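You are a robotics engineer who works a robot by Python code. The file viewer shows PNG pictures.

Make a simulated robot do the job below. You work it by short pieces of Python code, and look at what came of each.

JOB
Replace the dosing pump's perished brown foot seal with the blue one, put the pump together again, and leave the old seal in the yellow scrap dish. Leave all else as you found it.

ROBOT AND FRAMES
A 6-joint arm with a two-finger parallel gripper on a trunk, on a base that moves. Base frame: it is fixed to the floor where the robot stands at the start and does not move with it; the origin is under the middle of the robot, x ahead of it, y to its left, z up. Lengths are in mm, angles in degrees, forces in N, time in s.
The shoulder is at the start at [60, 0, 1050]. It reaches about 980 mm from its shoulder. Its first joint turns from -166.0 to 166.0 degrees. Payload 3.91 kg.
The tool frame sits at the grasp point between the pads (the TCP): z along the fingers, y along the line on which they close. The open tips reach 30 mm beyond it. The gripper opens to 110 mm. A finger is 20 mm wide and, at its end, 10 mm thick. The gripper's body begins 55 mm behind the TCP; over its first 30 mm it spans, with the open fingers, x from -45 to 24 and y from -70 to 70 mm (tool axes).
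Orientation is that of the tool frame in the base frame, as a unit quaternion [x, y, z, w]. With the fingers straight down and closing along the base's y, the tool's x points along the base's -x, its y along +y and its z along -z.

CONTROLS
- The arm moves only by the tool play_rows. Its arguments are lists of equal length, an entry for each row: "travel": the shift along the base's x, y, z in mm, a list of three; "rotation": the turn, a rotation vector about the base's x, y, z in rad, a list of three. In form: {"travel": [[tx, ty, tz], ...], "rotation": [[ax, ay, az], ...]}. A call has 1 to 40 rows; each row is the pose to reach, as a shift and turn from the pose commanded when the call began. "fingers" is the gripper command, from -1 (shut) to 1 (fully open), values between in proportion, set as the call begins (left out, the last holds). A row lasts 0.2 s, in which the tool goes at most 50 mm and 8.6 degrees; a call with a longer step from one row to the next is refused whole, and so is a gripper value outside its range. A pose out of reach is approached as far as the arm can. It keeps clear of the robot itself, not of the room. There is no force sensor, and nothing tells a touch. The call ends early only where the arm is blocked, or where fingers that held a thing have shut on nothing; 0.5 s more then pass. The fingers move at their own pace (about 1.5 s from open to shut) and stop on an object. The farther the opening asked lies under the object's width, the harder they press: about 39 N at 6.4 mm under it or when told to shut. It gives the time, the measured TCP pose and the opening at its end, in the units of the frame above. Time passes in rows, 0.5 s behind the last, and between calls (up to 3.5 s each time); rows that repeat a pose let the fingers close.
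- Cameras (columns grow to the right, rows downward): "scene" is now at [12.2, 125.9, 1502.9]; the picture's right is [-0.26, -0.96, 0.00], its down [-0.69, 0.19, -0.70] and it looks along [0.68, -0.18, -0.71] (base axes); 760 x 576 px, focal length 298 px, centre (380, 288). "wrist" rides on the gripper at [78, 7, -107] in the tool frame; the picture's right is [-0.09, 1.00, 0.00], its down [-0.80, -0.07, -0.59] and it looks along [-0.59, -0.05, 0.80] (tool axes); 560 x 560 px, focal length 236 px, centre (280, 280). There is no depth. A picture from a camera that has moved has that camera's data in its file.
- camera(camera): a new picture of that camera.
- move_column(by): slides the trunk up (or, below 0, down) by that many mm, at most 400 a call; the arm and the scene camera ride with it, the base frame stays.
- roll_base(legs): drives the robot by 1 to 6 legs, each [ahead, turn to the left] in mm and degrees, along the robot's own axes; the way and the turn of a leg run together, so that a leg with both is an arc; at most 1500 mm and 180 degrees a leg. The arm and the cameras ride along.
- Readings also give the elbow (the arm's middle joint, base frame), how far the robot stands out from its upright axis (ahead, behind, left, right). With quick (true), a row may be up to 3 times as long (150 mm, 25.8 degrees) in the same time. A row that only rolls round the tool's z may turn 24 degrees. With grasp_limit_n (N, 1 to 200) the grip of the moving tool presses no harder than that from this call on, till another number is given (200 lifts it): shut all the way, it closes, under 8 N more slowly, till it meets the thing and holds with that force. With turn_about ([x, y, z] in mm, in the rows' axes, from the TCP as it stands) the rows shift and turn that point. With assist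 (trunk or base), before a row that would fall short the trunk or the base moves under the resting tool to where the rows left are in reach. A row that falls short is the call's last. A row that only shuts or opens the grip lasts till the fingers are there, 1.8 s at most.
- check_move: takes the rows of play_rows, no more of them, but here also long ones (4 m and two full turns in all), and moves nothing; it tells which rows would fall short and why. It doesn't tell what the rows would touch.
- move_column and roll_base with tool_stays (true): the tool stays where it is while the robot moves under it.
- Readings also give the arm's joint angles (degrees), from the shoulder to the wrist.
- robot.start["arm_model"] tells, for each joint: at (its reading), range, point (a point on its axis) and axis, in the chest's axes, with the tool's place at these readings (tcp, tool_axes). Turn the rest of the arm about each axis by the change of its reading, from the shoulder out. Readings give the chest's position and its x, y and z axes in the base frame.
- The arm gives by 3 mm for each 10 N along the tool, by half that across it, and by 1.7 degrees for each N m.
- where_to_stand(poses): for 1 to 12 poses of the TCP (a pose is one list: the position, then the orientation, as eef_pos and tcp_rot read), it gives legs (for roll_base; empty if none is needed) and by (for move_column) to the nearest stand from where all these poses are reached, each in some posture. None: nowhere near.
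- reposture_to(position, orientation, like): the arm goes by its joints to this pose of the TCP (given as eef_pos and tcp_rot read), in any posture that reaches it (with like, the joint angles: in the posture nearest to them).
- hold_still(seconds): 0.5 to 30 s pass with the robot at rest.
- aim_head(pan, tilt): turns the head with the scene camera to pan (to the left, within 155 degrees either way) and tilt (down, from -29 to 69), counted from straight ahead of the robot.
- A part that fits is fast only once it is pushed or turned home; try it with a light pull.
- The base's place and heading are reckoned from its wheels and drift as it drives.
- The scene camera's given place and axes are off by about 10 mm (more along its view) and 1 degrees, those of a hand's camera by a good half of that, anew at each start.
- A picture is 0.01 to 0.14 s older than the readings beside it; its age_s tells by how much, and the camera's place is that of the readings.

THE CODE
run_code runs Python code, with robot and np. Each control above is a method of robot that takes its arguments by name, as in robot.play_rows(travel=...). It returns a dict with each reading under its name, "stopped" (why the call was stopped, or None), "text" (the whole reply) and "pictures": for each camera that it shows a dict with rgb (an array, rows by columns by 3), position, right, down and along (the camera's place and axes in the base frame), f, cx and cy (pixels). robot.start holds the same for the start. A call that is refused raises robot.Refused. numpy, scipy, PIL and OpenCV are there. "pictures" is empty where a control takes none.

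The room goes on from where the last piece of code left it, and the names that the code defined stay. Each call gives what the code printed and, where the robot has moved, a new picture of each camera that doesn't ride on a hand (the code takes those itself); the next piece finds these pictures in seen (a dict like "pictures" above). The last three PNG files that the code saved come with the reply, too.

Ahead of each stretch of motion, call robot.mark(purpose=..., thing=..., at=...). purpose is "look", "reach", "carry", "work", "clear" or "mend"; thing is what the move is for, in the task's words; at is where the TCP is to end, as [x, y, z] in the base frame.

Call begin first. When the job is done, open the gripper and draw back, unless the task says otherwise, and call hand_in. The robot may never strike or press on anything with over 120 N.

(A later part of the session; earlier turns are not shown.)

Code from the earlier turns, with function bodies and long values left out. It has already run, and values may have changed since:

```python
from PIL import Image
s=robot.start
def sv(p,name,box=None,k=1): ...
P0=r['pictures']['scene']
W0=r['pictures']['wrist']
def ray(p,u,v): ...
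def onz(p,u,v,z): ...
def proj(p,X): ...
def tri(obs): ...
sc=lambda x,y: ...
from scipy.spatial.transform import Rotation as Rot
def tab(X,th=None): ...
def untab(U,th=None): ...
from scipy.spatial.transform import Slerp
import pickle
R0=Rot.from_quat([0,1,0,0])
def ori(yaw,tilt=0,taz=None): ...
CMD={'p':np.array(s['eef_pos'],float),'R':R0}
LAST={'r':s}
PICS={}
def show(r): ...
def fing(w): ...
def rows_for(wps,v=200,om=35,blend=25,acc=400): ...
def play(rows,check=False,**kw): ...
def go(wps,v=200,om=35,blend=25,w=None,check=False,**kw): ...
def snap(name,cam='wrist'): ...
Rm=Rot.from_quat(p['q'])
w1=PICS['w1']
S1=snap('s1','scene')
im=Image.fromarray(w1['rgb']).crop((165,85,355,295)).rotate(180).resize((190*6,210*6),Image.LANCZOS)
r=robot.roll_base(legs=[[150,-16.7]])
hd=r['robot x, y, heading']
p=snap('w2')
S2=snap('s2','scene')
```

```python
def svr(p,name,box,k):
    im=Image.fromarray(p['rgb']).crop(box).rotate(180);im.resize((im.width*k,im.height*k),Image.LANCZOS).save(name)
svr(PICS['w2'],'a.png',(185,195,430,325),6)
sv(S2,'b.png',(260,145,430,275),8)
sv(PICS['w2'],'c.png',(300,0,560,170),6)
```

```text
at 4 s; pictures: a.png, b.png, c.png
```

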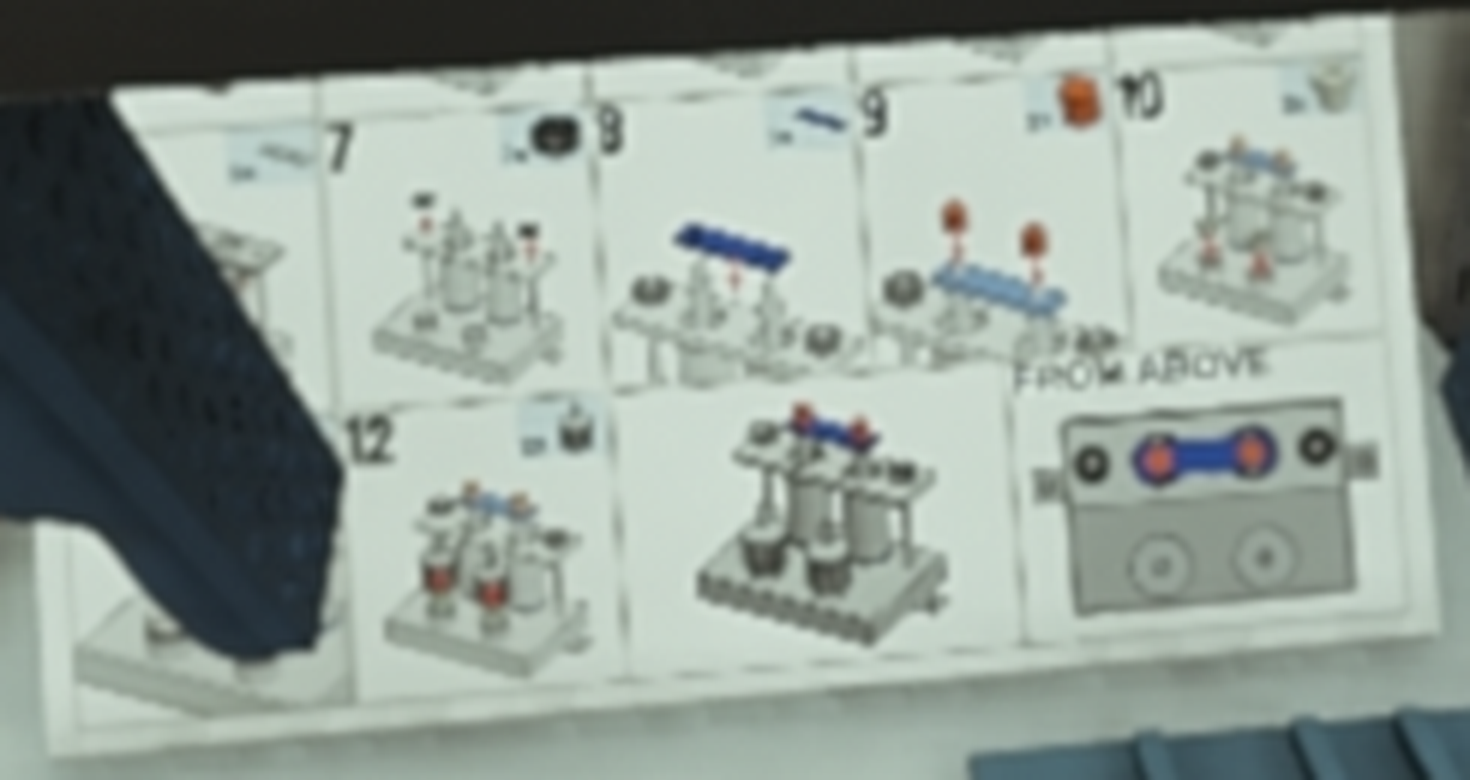

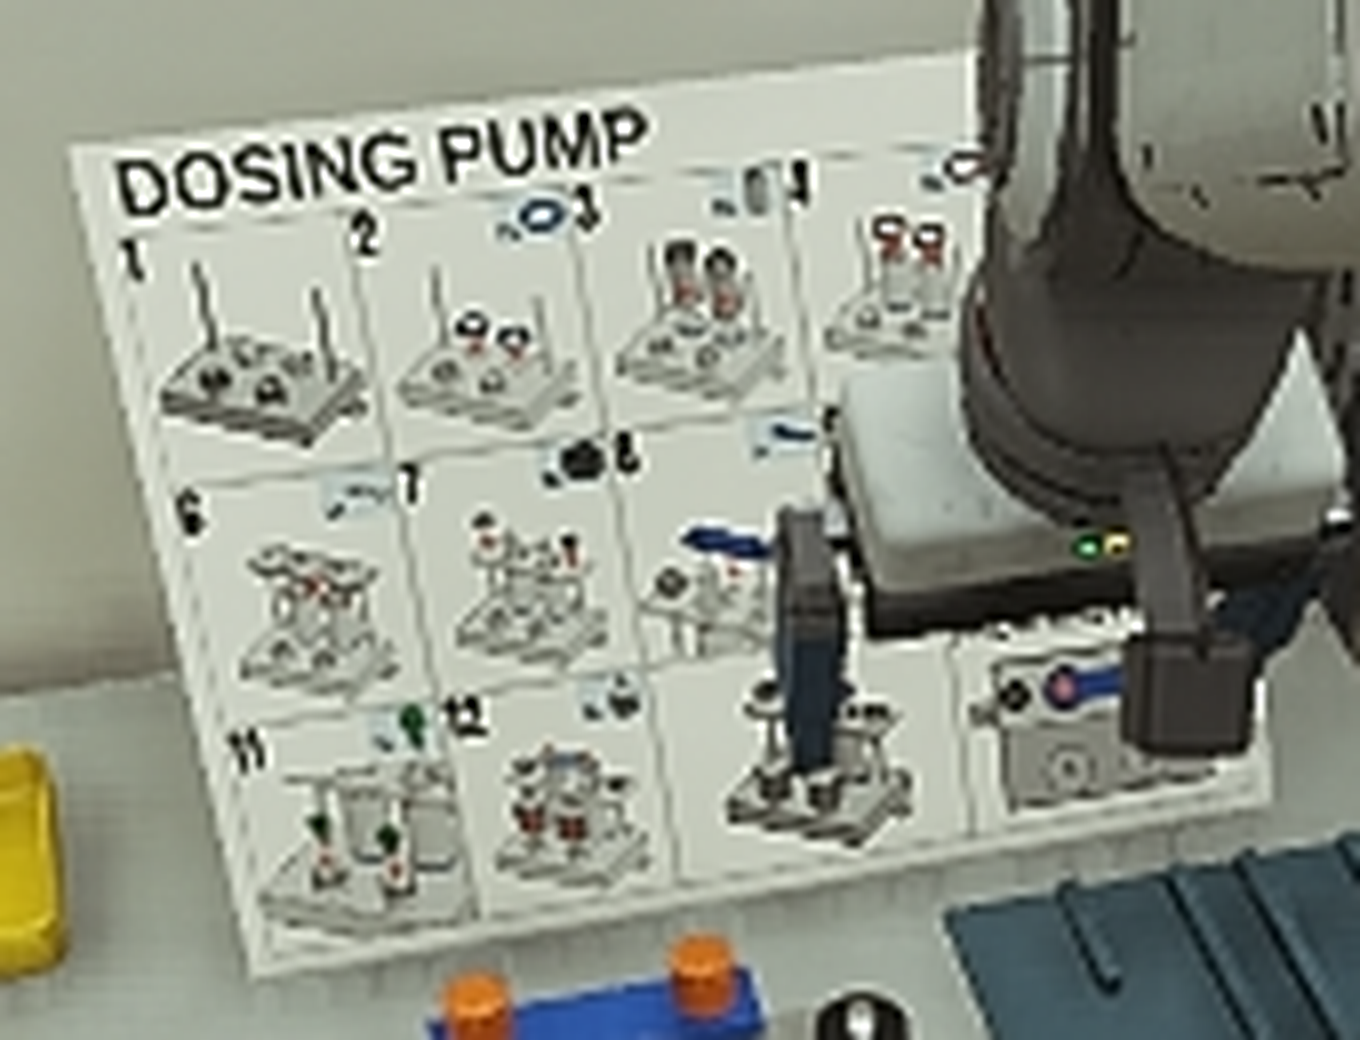

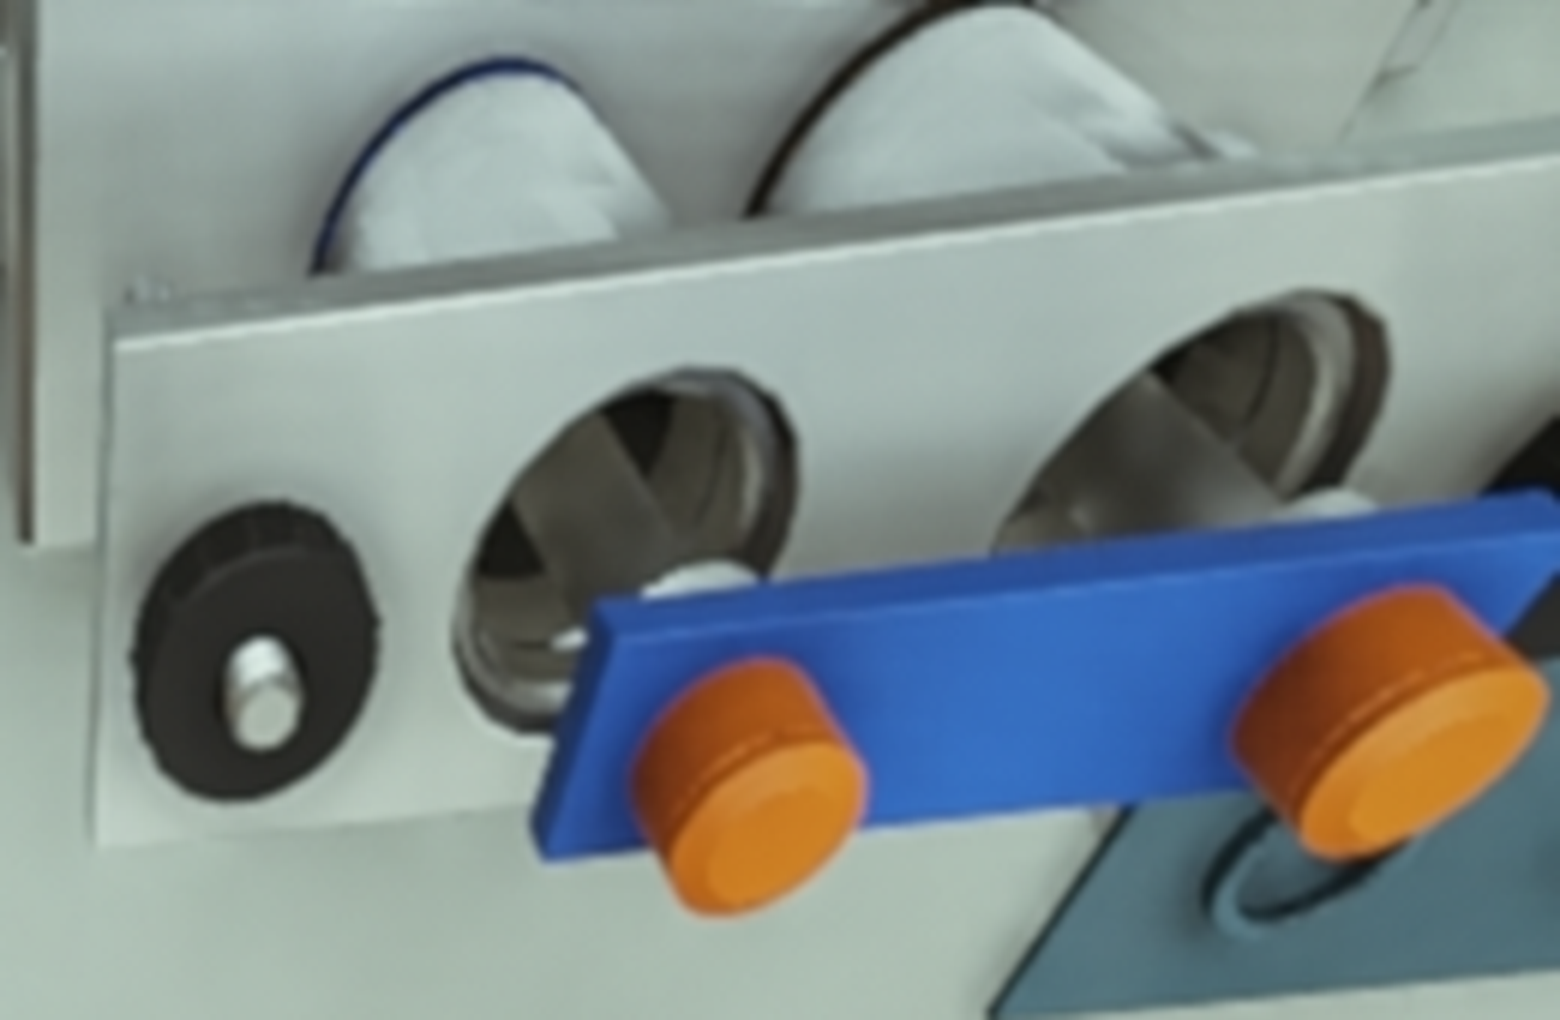

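```python
w2=PICS['w2']
for z in (1050,1057,1064): print([onz(w2,*a,z) for a in [(427.5,137.5),(537.5,127.5)]])
print(tri([(w2,427.5,137.5),(w1,573/2.5,679/2.5)]),tri([(w2,537.5,127.5),(w1,701/2.5,688/2.5)]))
c=onz(w2,427.5,137.5,1057)
YAW=-17.0
robot.mark(purpose='reach',thing='right orange cap',at=[c[0],c[1],1075])
r=go([([c[0],c[1],1125],ori(YAW))],w=44,blend=50)
p=snap('w3');sv(p,'a.png',(0,0,560,340),2.5);S3=snap('s3','scene');sv(S3,'b.png',(270,170,420,360),6)
```

```text
[array([ 654.6, -100.9, 1050. ]), array([ 675.7,  -34.6, 1050. ])]
[array([ 649. , -103.7, 1057. ]), array([ 669.1,  -40.5, 1057. ])]
[array([ 643.4, -106.6, 1064. ]), array([ 662.5,  -46.3, 1064. ])]
(array([ 642.3, -107.9, 1060.6]), [array([-4.1, -4.1]), array([1.8, 2.4])]) (array([ 660.6,  -47.9, 1061. ]), [array([-4.7, -4.8]), array([1.5, 2.7])])
t 6.2 pos [646.3, -100.7, 1123.3] err [-2.7  3.  -1.7] rerr [-0.23, 0.03, -0.02] w 44.3 J [-7.5, 6.7, 0.0, 106.9, -0.2, 66.3, 7.6] stopped None
at 6 s; pictures: scene, a.png, b.png
```

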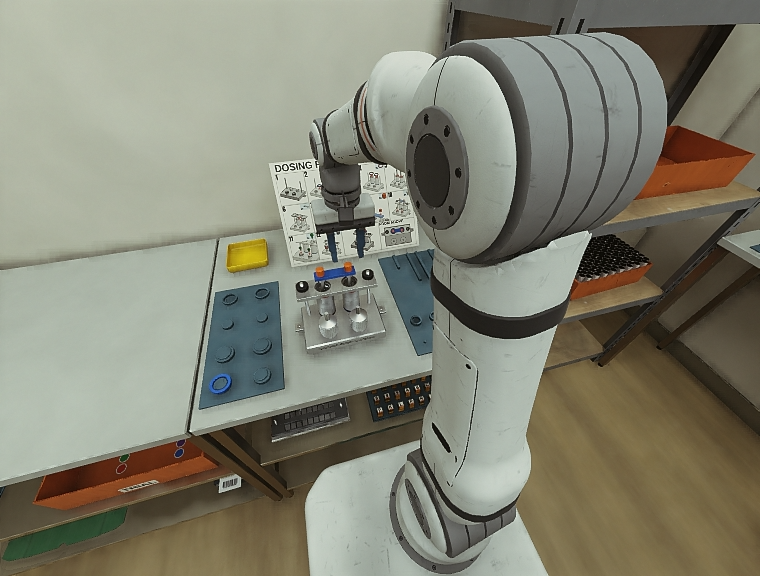

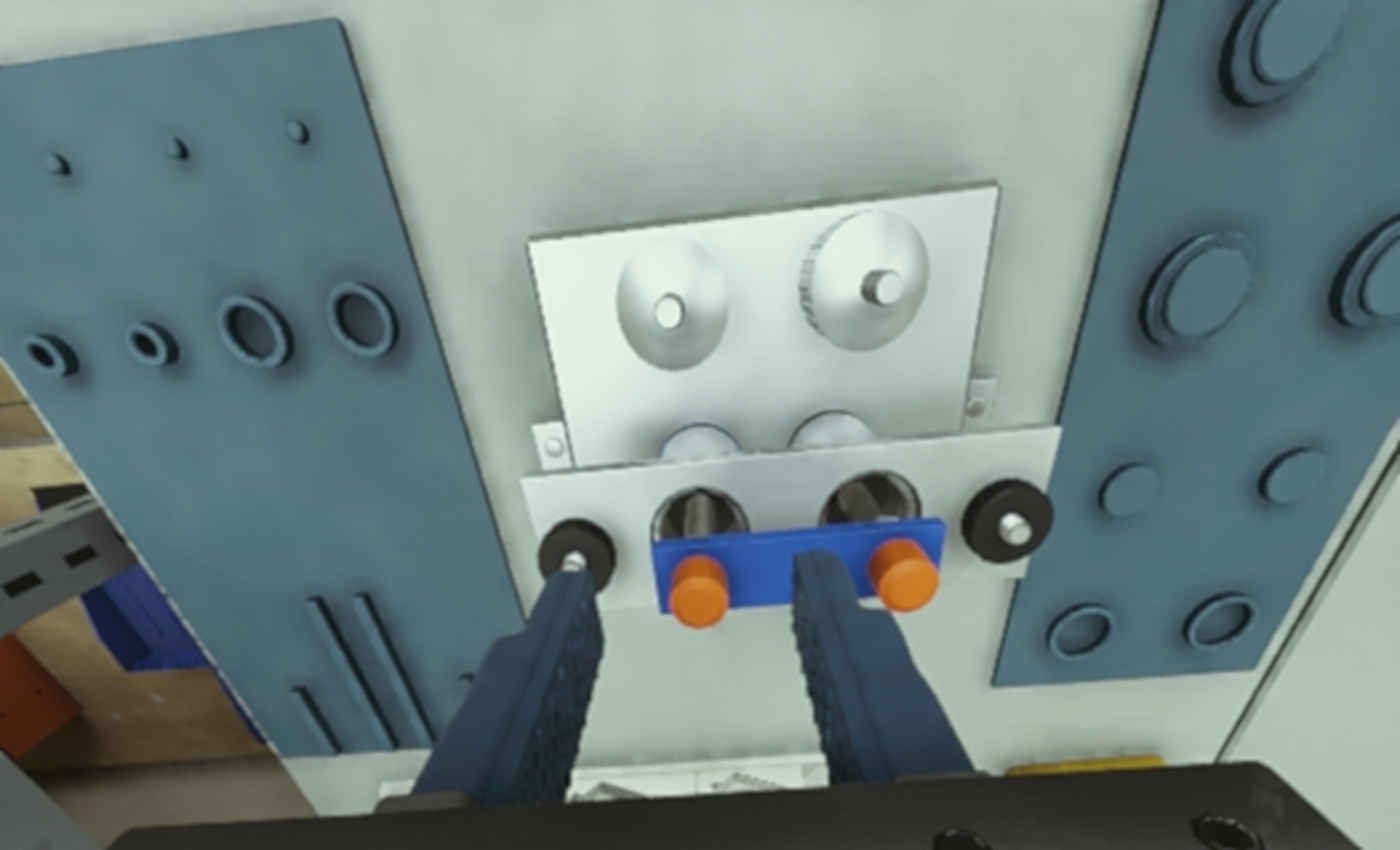

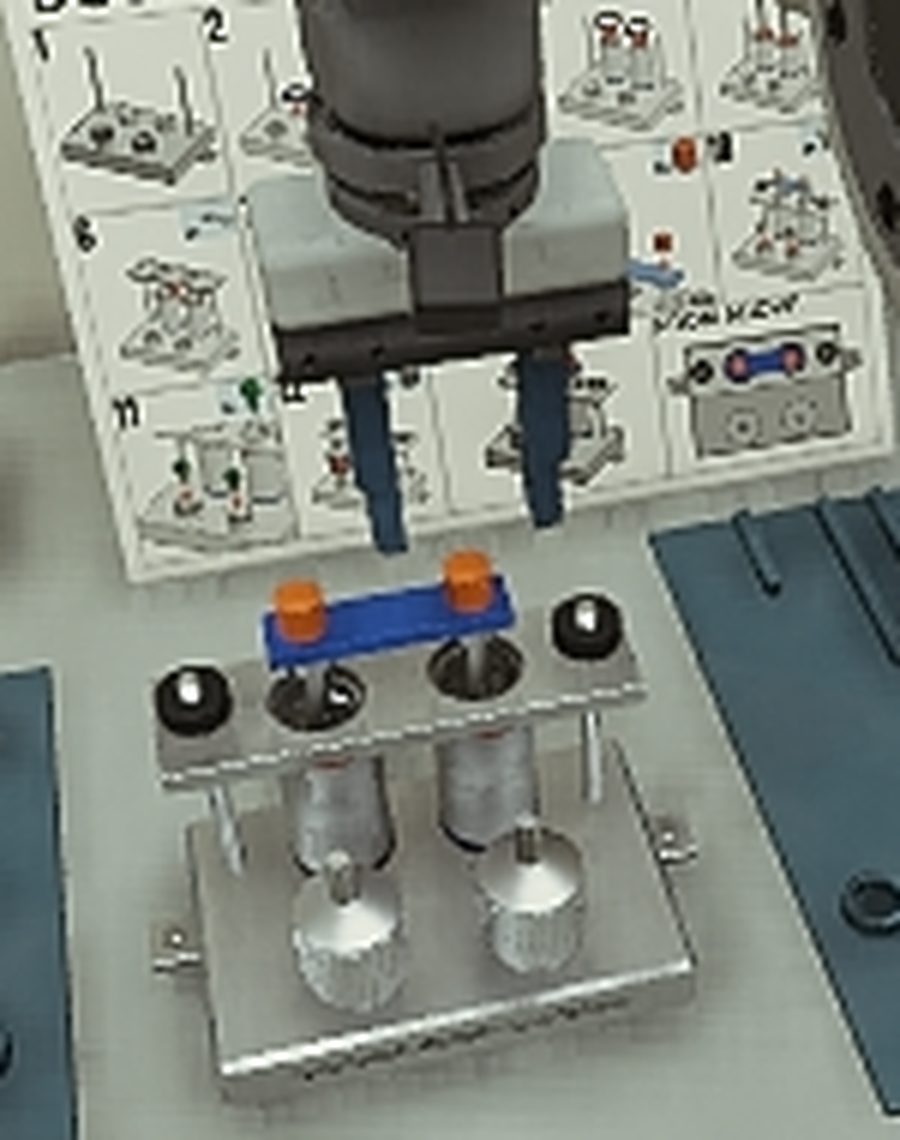

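```python
from scipy.optimize import least_squares
for n in ('w0','w1','w2','w3'):
    p=PICS[n];Rm=Rot.from_quat(p['q']);print(n,Rm.inv().apply(p['position']-p['eef']),[Rm.inv().apply(p[k]).round(4).tolist() for k in('right','down','along')])
def camR(p): return Rot.from_matrix(np.array([p['right'],p['down'],p['along']]).T)
HE_R0=Rot.concatenate([Rot.from_quat(PICS[n]['q']).inv()*camR(PICS[n]) for n in('w0','w1','w2','w3')]).mean()
HE_t0=np.mean([Rot.from_quat(PICS[n]['q']).inv().apply(PICS[n]['position']-PICS[n]['eef']) for n in('w0','w1','w2','w3')],0)
OBS={}
def add(view,k,off,d):
    for n,(a,b) in d.items(): OBS.setdefault(view,{})[n]=(off[0]+a/k,off[1]+b/k)
add('w0',2,(0,0),dict(cup1=(648,551),cup2=(582,539),cup3=(513,527),cup4=(442,515),peg1=(675,474),peg2=(603,462),peg3=(527,446),mRfl=(730,440)))
add('w1',2.5,(0,0),dict(pfr=(447,543),pfl=(823,585),mLfr=(1045,181),mLfl=(1346,266),cup1=(254,258),cup2=(115,232),peg1=(180,56),capL=(701,688),capR=(573,679),barbR=(578,464),barbL=(738,488),rodR=(484,618),rodL=(781,643),boltR=(455,407),boltL=(817,459),B1=(977,443),C1=(903,541),D1=(851,610),mRbr=(137,580),blue=(1216,345)))
add('w2',2.5,(0,0),dict(pfr=(798,142),rodR=(860,297),capR=(1069,344),capL=(1344,319),boltR=(720,70),mRbl=(671,497),mRbr=(366,526),mLbr=(1164,425),yfr=(1007,265),ybr=(978,358)))
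add('w3',2.5,(0,0),dict(pfr=(523,479),pfl=(1061,427),rodL=(1017,531),capR=(699,603),capL=(908,585),barbR=(668,312),barbL=(886,288),boltR=(554,447),boltL=(977,406),yfr=(655,546),ybr=(661,613),mRfl=(340,18),mRbr=(281,757),mLbr=(993,686),mLbl=(1256,668),cup1=(361,319),cup2=(253,331),cup3=(149,344),cup4=(47,355),peg1=(295,131),peg2=(175,148),peg3=(56,164),B1=(1205,292),C1=(1131,490),D1=(1082,633),D2=(1222,622)))
add('s3',6,(270,170),dict(capL=(297,592),capR=(467,563),rodL=(188,680),rodR=(587,607),barbL=(340,860),barbR=(526,822),pfl=(162,778),pfr=(646,685),boltL=(178,940),boltR=(671,833),cup1=(872,898),mRbl=(650,535),mLbr=(50,668)))
add('s3',1,(0,0),dict(mLfr=(284.5,388),mLfl=(199,409),mLbl=(215,292.5),blue=(220.5,383.5)))
add('s0',4,(250,120),dict(cup1=(791,652),cup2=(864,653),cup3=(936,655),cup4=(1009,657),mRfl=(765,760),mRbl=(720,445),mLbl=(168,445),mLbr=(368,448),mLfr=(308,745),mLfl=(58,741),blue=(130,686),capL=(497,394),capR=(591,396),D1=(308,471),D2=(209,469)))
FING=[(110.2,[((943,543),(10,1)),((935,612),(-10,1)),((449,584),(10,-1)),((474,650),(-10,-1))]),(44.3,[((795,556),(10,1)),((793,622),(-10,1)),((592,572),(10,-1)),((604,638),(-10,-1))])]
names=sorted({n for v in OBS.values() for n in v});views=list(OBS)
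X0=np.array([tri([(PICS[v],*OBS[v][n]) for v in views if n in OBS[v]])[0] for n in names])
def pc(Xc,f,k1,c):
    xy=Xc[...,:2]/Xc[...,2:];r2=(xy**2).sum(-1,keepdims=True);return xy*(1+k1*r2)*f+c
def res(x,det=False):
    he=x[:6];se=x[6:12];dr=x[12:15];fk=x[15:19];pv=x[19:19+6*len(views)].reshape(-1,6);X=x[19+6*len(views):].reshape(-1,3)
    out=[he[:3]/4,he[3:]/0.5,se[:3]/8,se[3:]/1,dr/[8,8,1],fk/[0.005,0.02,0.005,0.02],(pv/[.6,.6,.6,.12,.12,.12]).ravel()];D={}
    HR=HE_R0*Rot.from_rotvec(np.radians(he[3:]));Ht=HE_t0+he[:3]
    for i,v in enumerate(views):
        p=PICS[v]
        if v[0]=='w':
            Rt=Rot.from_rotvec(np.radians(pv[i,3:]))*Rot.from_quat(p['q']);o=p['eef']+pv[i,:3]+Rt.apply(Ht);Rc=Rt*HR;f=p['f']*(1+fk[0]);k1=fk[1]
        else:
            Rc=Rot.from_rotvec(np.radians(pv[i,3:]))*camR(p)*Rot.from_rotvec(np.radians(se[3:]));o=p['position']+pv[i,:3]+camR(p).apply(se[:3]);f=p['f']*(1+fk[2]);k1=fk[3]
        if v in('w0','w1','s0'):
            Rd=Rot.from_euler('z',dr[2],degrees=True);o=Rd.apply(o)+[dr[0],dr[1],0];Rc=Rd*Rc
        idx=[names.index(n) for n in OBS[v]]
        e=pc(Rc.inv().apply(X[idx]-o),f,k1,[p['cx'],p['cy']])-np.array(list(OBS[v].values()));out.append(e.ravel()/0.5);D[v]=e
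    for w,l in FING:
        e=np.array([pc(HR.inv().apply(np.array([b[0],b[1]*w/2,30])-Ht),235.7*(1+fk[0]),fk[1],280)-np.array(a)/2.5 for a,b in l]);out.append(e.ravel()/FS);D[w]=e
    return D if det else np.concatenate(out)
for FS in (100,1.0):
    x=np.concatenate([np.zeros(19+6*len(views)),X0.ravel()])
    so=least_squares(res,x,loss='soft_l1',f_scale=2);x=so.x
    sd=np.sqrt(np.diag(np.linalg.inv(so.jac.T@so.jac)))
    print('FS',FS,'cost',so.cost);print('he',x[:6].round(2).tolist(),sd[:6].round(2).tolist(),'\nse',x[6:12].round(2).tolist(),'dr',x[12:15].round(2).tolist(),'fk',x[15:19].round(4).tolist(),sd[15:19].round(4).tolist())
    D=res(x,True)
    for v in D: print(v,np.sqrt((D[v]**2).mean()).round(2), D[v].ravel() if not isinstance(v,str) else '')
PX=dict(zip(names,x[19+6*len(views):].reshape(-1,3)))
for n in names: print(n,PX[n],tab(PX[n]))
xBA=x.copy()
```

```text
w0 [  77.7    4.5 -105.1] [[-0.0892, 0.996, 0.0003], [-0.8014, -0.0716, -0.594], [-0.5916, -0.0532, 0.8045]]
w1 [  78.1    5.4 -105.5] [[-0.0879, 0.9961, -0.0031], [-0.8014, -0.0726, -0.5938], [-0.5916, -0.0498, 0.8046]]
w2 [  77.9    5.6 -106.9] [[-0.0879, 0.9962, -0.0013], [-0.8022, -0.0716, -0.5928], [-0.5906, -0.051, 0.8055]]
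w3 [  77.9    5.3 -106.2] [[-0.0867, 0.9962, -0.0008], [-0.8005, -0.0702, -0.5954], [-0.5932, -0.0509, 0.8035]]
FS 100 cost 33.77814036732019
he [-8.06, 1.41, 7.07, -0.35, -0.33, -0.11] [2.38, 3.71, 1.99, 0.26, 0.23, 0.19] 
se [8.74, 0.18, -8.64, -1.11, 0.25, -0.26] dr [2.47, 0.8, 0.3] fk [0.0026, 0.004, -0.0048, 0.0025] [0.004, 0.003, 0.0049, 0.0104]
w0 0.21 
w1 0.29 
w2 0.25 
w3 0.24 
s3 0.36 
s0 0.22 
110.2 6.33 [-2.8  5.8 -4.4  8.3  8.3  4.6  8.2  5.9]
44.3 5.42 [-1.2  5.3 -0.5  8.2  5.1  5.   6.1  7. ]
FS 1.0 cost 64.28743817216332
he [-14.44, 1.97, 12.02, -0.47, -0.24, -0.02] [0.81, 0.64, 0.89, 0.27, 0.22, 0.18] 
se [7.15, -2.25, -3.62, -1.07, 0.16, -0.12] dr [2.57, -1.38, 0.28] fk [0.0002, 0.002, -0.0039, 0.003] [0.0039, 0.0027, 0.0046, 0.0103]
w0 0.22 
w1 0.32 
w2 0.25 
w3 0.24 
s3 0.36 
s0 0.21 
110.2 1.74 [-0.  -1.9 -2.1  2.8  0.7 -1.7  1.7  1.5]
44.3 1.92 [-1.7 -2.  -0.9  3.1  0.4 -1.7  2.1  2.3]
B1 [686.2 129.8 891.7] [619.9 321.5 891.7]
C1 [771.7 103.1 889.4] [709.6 320.5 889.4]
D1 [860.9  78.  886.2] [802.1 322.1 886.2]
D2 [884.5 159.5 887.4] [801.3 406.9 887.4]
barbL [618.2 -23.8 985.4] [599.  154.9 985.4]
barbR [597.4 -92.1 985.5] [598.7  83.4 985.5]
blue [632.6 234.  896.7] [538.6 405.9 896.7]
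boltL [700.   33.3 877.7] [660.9 233.1 877.7]
boltR [ 633.9 -181.   883.7] [659.2   8.8 883.7]
capL [ 686.1  -47.8 1053.5] [ 670.9  151.4 1053.5]
capR [ 667.4 -109.1 1052.9] [ 670.6   87.3 1052.9]
cup1 [ 549.2 -233.5  890.7] [593.2 -65.8 890.7]
cup2 [ 533.8 -284.2  891.3] [ 592.9 -118.8  891.3]
cup3 [ 519.2 -334.6  890.7] [ 593.4 -171.3  890.7]
cup4 [ 504.  -384.8  890.9] [ 593.3 -223.7  890.9]
mLbl [941.7 191.4 878.5] [847.  453.9 878.5]
mLbr [887.7  21.8 881.6] [844.  275.9 881.6]
mLfl [609.2 287.8 879.5] [500.8 450.8 879.5]
mLfr [558.7 120.5 880.1] [500.5 276.  880.1]
mRbl [ 821.5 -286.4  875.8] [869.1 -38.3 875.8]
mRbr [ 751.2 -490.8  884.8] [ 860.6 -254.3  884.8]
mRfl [ 467.8 -178.2  879.6] [499.3 -36.3 879.6]
peg1 [ 487.8 -215.2  886.7] [529.  -66.  886.7]
peg2 [ 473.  -265.2  887.3] [ 529.3 -118.1  887.3]
peg3 [ 457.6 -316.1  886.6] [ 529.1 -171.3  886.6]
pfl [678.   20.5 999. ] [643.5 214.4 999. ]
pfr [ 623.3 -161.2  998.7] [643.3  24.7 998.7]
rodL [ 699.6   -3.5 1019.6] [ 671.1  197.7 1019.6]
rodR [ 654.7 -153.5 1020.5] [ 671.2   41.1 1020.5]
ybr [ 674.3 -126.3 1036.8] [ 682.2   72.8 1036.8]
yfr [ 653.3 -119.1 1033.9] [ 659.9   73.6 1033.9]
at 6 s; pictures: none, as the robot has not moved
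```

```python
from PIL import ImageDraw
def zoom(p,name,box,k,step=10,marks=(),gain=1,lines=()):
    a=p['rgb'] if isinstance(p,dict) else p
    if gain!=1: a=(255*(a/255.)**(1/gain)).astype(np.uint8)
    im=Image.fromarray(a).crop(box);im=im.resize((im.width*k,im.height*k),Image.BICUBIC);d=ImageDraw.Draw(im)
    if step:
        for u in range(-(-box[0]//step)*step,box[2],step): d.line([((u-box[0])*k,0),((u-box[0])*k,8)],fill='red');d.text(((u-box[0])*k+2,8),str(u),fill='red')
        for v in range(-(-box[1]//step)*step,box[3],step): d.line([(0,(v-box[1])*k),(8,(v-box[1])*k)],fill='red');d.text((10,(v-box[1])*k-4),str(v),fill='red')
    for pts,col in marks:
        for u,v in np.reshape(pts,(-1,2)):
            a_,b_=(u-box[0])*k,(v-box[1])*k;d.ellipse([a_-1.2,b_-1.2,a_+1.2,b_+1.2],fill=col)
    if name: im.save(name)
    return im
zoom(PICS['w3'],'a.png',(190,195,390,325),7,gain=1.6)
zoom(PICS['s3'],'b.png',(300,215,390,300),12,gain=1.3)
zoom(PICS['w0'],'c.png',(120,195,460,335),4,gain=1.6)
```

```text
at 6 s; pictures: a.png, b.png, c.png
```

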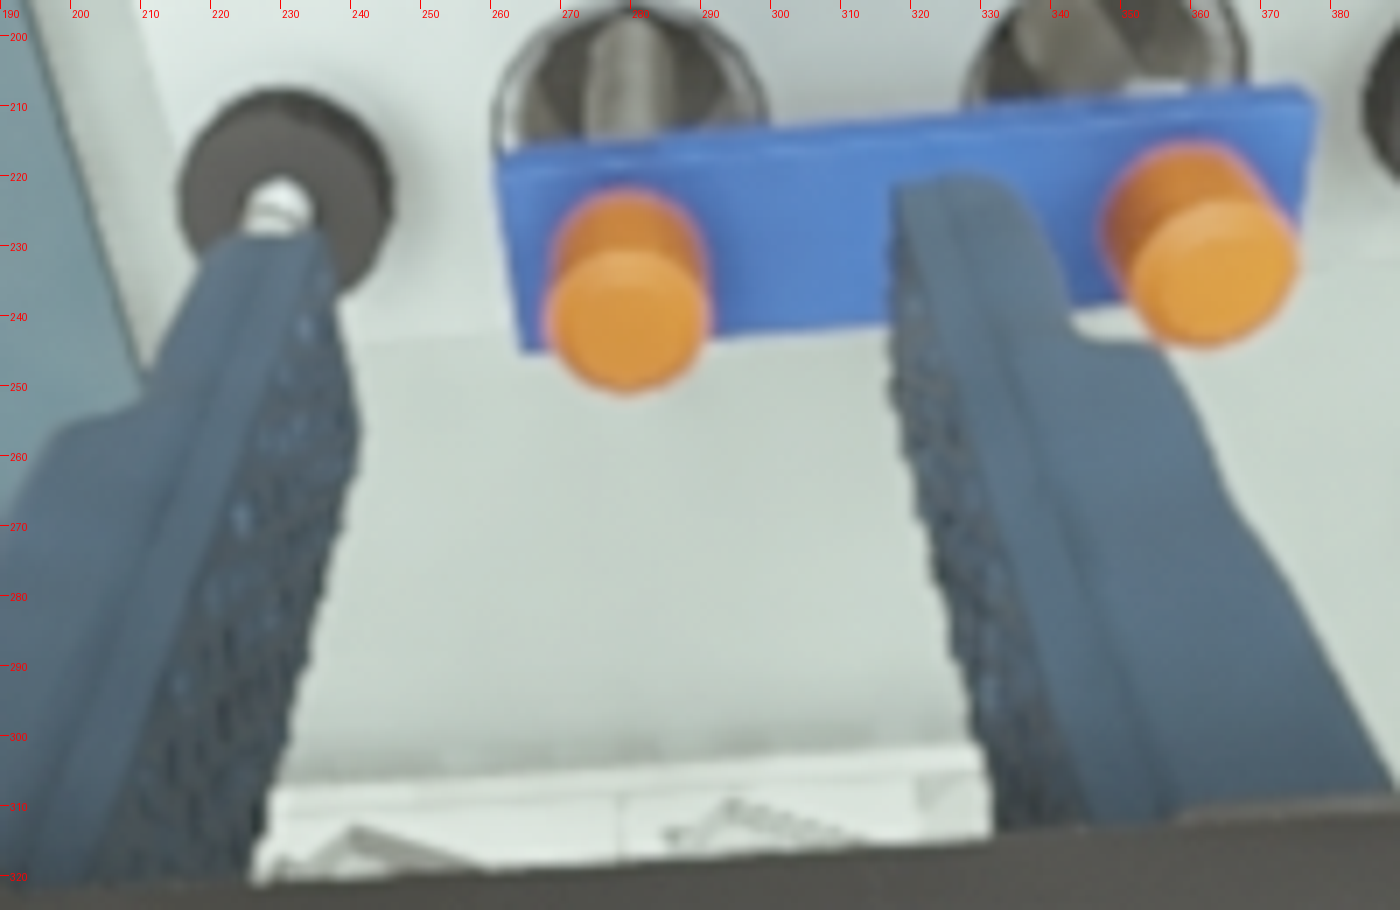

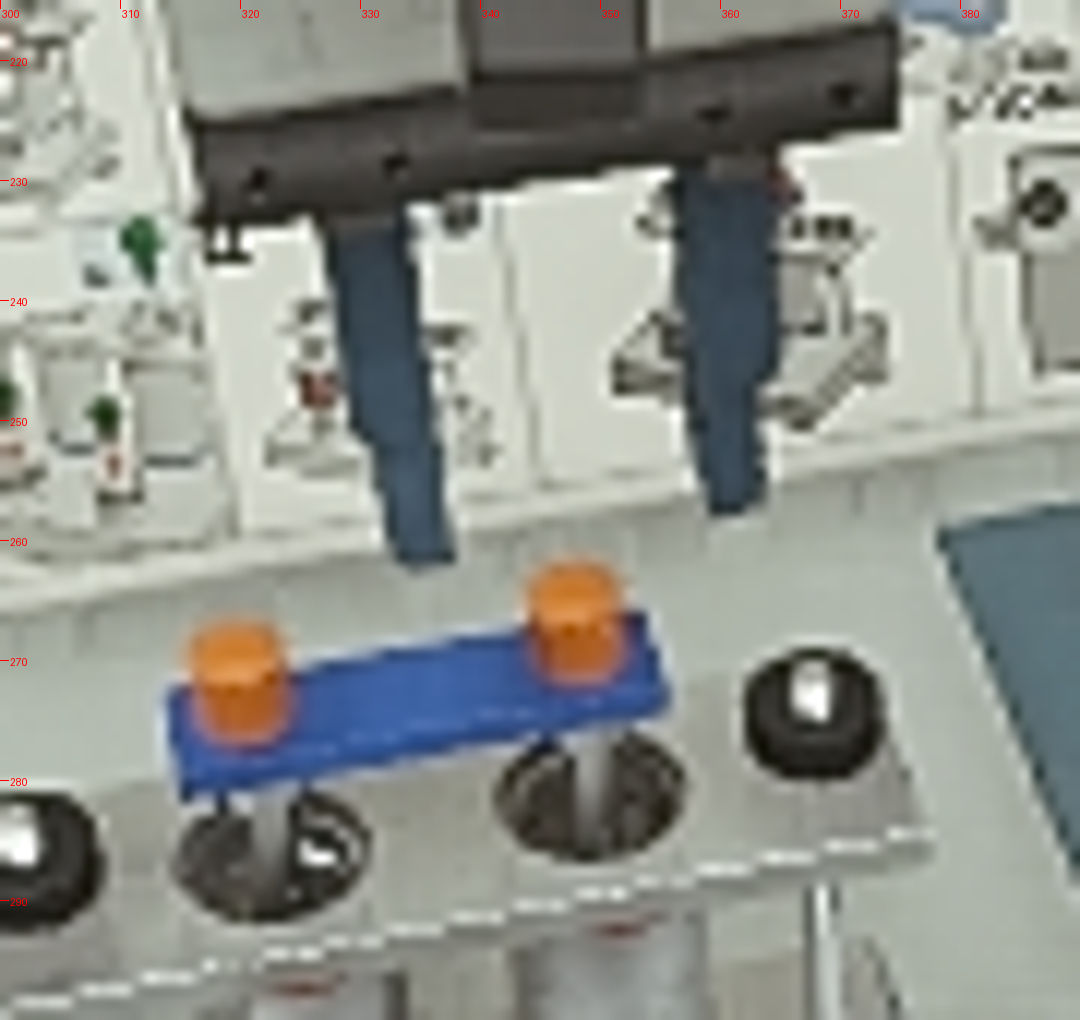

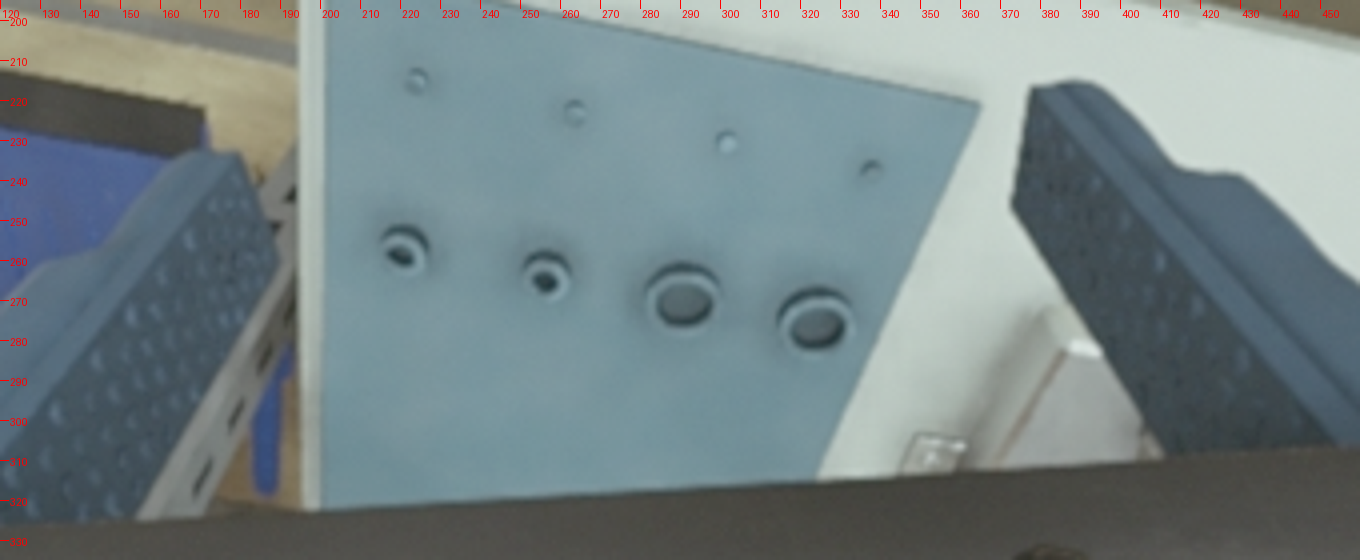

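```python
FING=[(110.2,[((377.75,216.75),(1,1)),((372.75,246.75),(-1,1)),((179.75,233.25),(1,-1)),((190,260.5),(-1,-1))]),(44.2,[((317.6,221.6),(1,1)),((316.9,250.4),(-1,1)),((236.7,228.3),(1,-1)),((241.9,256.7),(-1,-1))])]
SF=[('s3','w3',44.2,(338,262.1),1),('s3','w3',44.2,(359.2,258.1),-1),('s0','w0',110.2,(493.3,279.8),1),('s0','w1',110.2,(363.3,241.2),1)]
NP=22
def poses(x):
    he=x[:6];se=x[6:12];dr=x[12:15];fk=x[15:19];pv=x[NP:NP+6*len(views)].reshape(-1,6)
    HR=HE_R0*Rot.from_rotvec(np.radians(he[3:]));Ht=HE_t0+HE_R0.apply(he[:3]);C={};T={}
    for i,v in enumerate(views):
        p=PICS[v];Rd=Rot.from_euler('z',dr[2],degrees=True) if v in('w0','w1','s0') else Rot.identity();td=np.array([dr[0],dr[1],0]) if v in('w0','w1','s0') else 0
        if v[0]=='w':
            Rt=Rd*Rot.from_rotvec(np.radians(pv[i,3:]))*Rot.from_quat(p['q']);t=Rd.apply(p['eef']+pv[i,:3])+td;T[v]=(t,Rt);C[v]=(t+Rt.apply(Ht),Rt*HR,p['f']*(1+fk[0]),fk[1],[p['cx'],p['cy']])
        else:
            C[v]=(Rd.apply(p['position']+pv[i,:3]+camR(p).apply(se[:3]))+td,Rd*Rot.from_rotvec(np.radians(pv[i,3:]))*camR(p)*Rot.from_rotvec(np.radians(se[3:])),p['f']*(1+fk[2]),fk[3],[p['cx'],p['cy']])
    return C,T,HR,Ht
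def pj(c,X): return pc(c[1].inv().apply(X-c[0]),c[2],c[3],c[4])
def res(x,det=False):
    he=x[:6];se=x[6:12];dr=x[12:15];fk=x[15:19];fp=x[19:22];pv=x[NP:NP+6*len(views)].reshape(-1,6);X=x[NP+6*len(views):].reshape(-1,3)
    out=[he[:3]/[4,4,12],he[3:]/0.5,se[:3]/[8,8,20],se[3:]/1,dr/[8,8,1],fk/[0.01,0.02,0.01,0.02],fp/[1,1,1],(pv/[.6,.6,.6,.12,.12,.12]).ravel()];D={}
    C,T,HR,Ht=poses(x)
    for v in views:
        e=pj(C[v],X[[names.index(n) for n in OBS[v]]])-np.array(list(OBS[v].values()));out.append(e.ravel()/0.4);D[v]=e
    for w,l in FING:
        e=np.array([pc(HR.inv().apply(np.array([b[0]*(10+fp[0]),b[1]*(w+fp[1])/2,30+fp[2]])-Ht),235.7*(1+fk[0]),fk[1],280)-np.array(a) for a,b in l]);out.append(e.ravel()/FS);D[w]=e
    e=np.array([pj(C[sv_],T[wv][0]+T[wv][1].apply([10+fp[0],sg*(w+fp[1])/2,30+fp[2]]))-uv for sv_,wv,w,uv,sg in SF]);out.append(e.ravel()/0.7);D[0]=e
    return D if det else np.concatenate(out)
for FS in (100,0.6):
    x=np.concatenate([np.zeros(NP+6*len(views)),X0.ravel()])
    so=least_squares(res,x,loss='soft_l1',f_scale=2);x=so.x
    sd=np.sqrt(np.diag(np.linalg.inv(so.jac.T@so.jac)))
    print('FS',FS,'cost',so.cost);print('he',x[:6].round(2).tolist(),sd[:6].round(2).tolist(),'\nse',x[6:12].round(2).tolist(),'dr',x[12:15].round(2).tolist(),'fk',x[15:19].round(4).tolist(),sd[15:19].round(4).tolist(),'fp',x[19:22])
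    D=res(x,True)
    for v in D: print(v,np.sqrt((D[v]**2).mean()).round(2), D[v].ravel() if not isinstance(v,str) else '')
    PX=dict(zip(names,x[NP+6*len(views):].reshape(-1,3)));SD=dict(zip(names,sd[NP+6*len(views):].reshape(-1,3)))
    C,T,HR,Ht=poses(x);print('Ht',Ht,'cap in tool',T['w3'][1].inv().apply(PX['capR']-T['w3'][0]),T['w3'][0])
    for n in ('capR','capL','rodL','rodR','pfl','pfr','mLfr','mLbr','mRfl','yfr'): print(n,PX[n],tab(PX[n]),SD[n])
xBA=x.copy()
```

```text
FS 100 cost 44.45934176526308
he [3.41, 3.73, 12.3, -0.39, -0.27, -0.07] [1.15, 1.39, 1.97, 0.24, 0.21, 0.18] 
se [8.25, -3.54, -2.16, -1.27, 0.14, -0.22] dr [2.98, 0.27, 0.25] fk [0.0007, 0.0036, -0.012, 0.0023] [0.0047, 0.0025, 0.0077, 0.0093] fp [0.6 0.3 0.2]
w0 0.21 
w1 0.29 
w2 0.23 
w3 0.23 
s3 0.35 
s0 0.21 
110.2 3.7 [-4.6  1.5 -4.6  3.9  4.   0.8  4.7  3.3]
44.2 2.72 [-2.8  1.6 -2.1  4.3  1.9  1.2  3.1  3.3]
0 0.26 [ 0.2 -0.3 -0.3  0.2 -0.3 -0.2  0.2 -0.3]
Ht [ 67.3   7.7 -98.2] cap in tool [-18.   -0.9  68.2] [ 646.1 -101.  1123.5]
capR [ 663.1 -107.4 1055.4] [ 666.    87.7 1055.4] [1.5 1.2 1.6]
capL [ 682.1  -46.  1055.7] [ 666.6  152.  1055.7] [1.6 1.3 1.6]
rodL [ 695.5   -1.6 1021.9] [ 666.7  198.3 1021.9] [1.8 1.4 1.9]
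rodR [ 650.3 -151.8 1023.2] [ 666.4   41.5 1023.2] [1.6 1.3 1.8]
pfl [ 673.8   22.4 1001.4] [ 638.9  215.  1001.4] [1.7 1.5 1.9]
pfr [ 618.9 -159.5 1001.5] [ 638.6   25.1 1001.5] [1.5 1.3 1.7]
mLfr [554.2 122.  882.5] [495.8 276.1 882.5] [2.1 1.9 2.8]
mLbr [884.8  24.  882.2] [840.6 277.2 882.2] [3.1 2.1 3.4]
mRfl [ 463.6 -176.5  883. ] [494.7 -35.8 883. ] [1.7 1.6 2. ]
yfr [ 648.9 -117.4 1036.6] [ 655.3   74.  1036.6] [1.6 1.2 1.7]
FS 0.6 cost 50.70500856386183
he [3.32, 5.0, 16.61, -0.4, -0.23, -0.07] [0.56, 0.84, 1.24, 0.24, 0.2, 0.13] 
se [8.0, -5.49, 0.32, -1.3, 0.11, -0.22] dr [2.9, -0.97, 0.26] fk [-0.0024, 0.0026, -0.012, 0.0024] [0.0046, 0.0025, 0.0077, 0.0091] fp [-0.6  1.9 -0.6]
w0 0.22 
w1 0.3 
w2 0.22 
w3 0.24 
s3 0.35 
s0 0.2 
110.2 0.17 [-0.2 -0.1 -0.2 -0.2  0.2 -0.2  0.2  0. ]
44.2 0.31 [-0.2  0.1  0.3  0.4 -0.5  0.1  0.4 -0.2]
0 0.2 [-0.3 -0.4 -0.  -0.2 -0.1 -0.2  0.  -0.1]
Ht [ 63.8   7.3 -95.5] cap in tool [-21.2  -1.1  69.9] [ 646.4 -101.1 1124.2]
capR [ 666.3 -108.7 1054.4] [ 669.5   87.4 1054.4] [0.9 0.6 1.4]
capL [ 685.1  -47.3 1054.9] [ 669.8  151.5 1054.9] [1.  0.7 1.4]
rodL [ 698.6   -3.  1020.9] [ 670.   197.9 1020.9] [1.2 0.9 1.7]
rodR [ 653.5 -153.1 1022.1] [ 669.9   41.2 1022.1] [1.  0.6 1.6]
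pfl [ 676.9   21.  1000.4] [ 642.3  214.6 1000.4] [1.1 1.  1.7]
pfr [ 622.2 -160.8 1000.3] [ 642.2   24.8 1000.3] [0.8 0.7 1.6]
mLfr [557.4 120.9 881.5] [499.1 276.  881.5] [1.6 1.6 2.6]
mLbr [887.2  23.  881.8] [843.2 277.  881.8] [3.  1.7 3.3]
mRfl [ 466.7 -177.9  881.6] [498.1 -36.3 881.6] [1.3 1.  1.8]
yfr [ 652.2 -118.7 1035.4] [ 658.8   73.7 1035.4] [0.9 0.6 1.5]
at 6 s; pictures: none, as the robot has not moved
```

```python
CAL={'HR':HR,'Ht':Ht,'f':235.7*(1+x[15]),'k1':x[16]}
CMD['p']=np.array([646.6,-101.3,1124.2]);CMD['R']=Rot.from_rotvec(np.radians([-0.12,-0.04,-0.05]))*CMD['R']
YAW=-16.7
capR=np.array([666.3,-108.7,1069.5])
robot.mark(purpose='reach',thing='right orange cap',at=capR.tolist())
r=go([(capR+[0,0,28],ori(YAW)),(capR,None,60)],v=100,w=36)
p=snap('w4');zoom(p,'a.png',(0,0,560,340),3,step=20);zoom(p,'b.png',(200,190,360,320),8,gain=1.3);S=snap('s4','scene');zoom(S,'c.png',(300,225,390,310),10,gain=1.3)
```

```text
t 7.7 pos [665.9, -108.5, 1068.7] err [-0.4  0.2 -0.8] rerr [-0.11, 0.02, 0.26] w 36.6 J [-7.1, 12.5, 0.0, 108.5, -0.2, 59.1, 6.7] stopped None
at 8 s; pictures: scene, a.png, b.png, c.png
```

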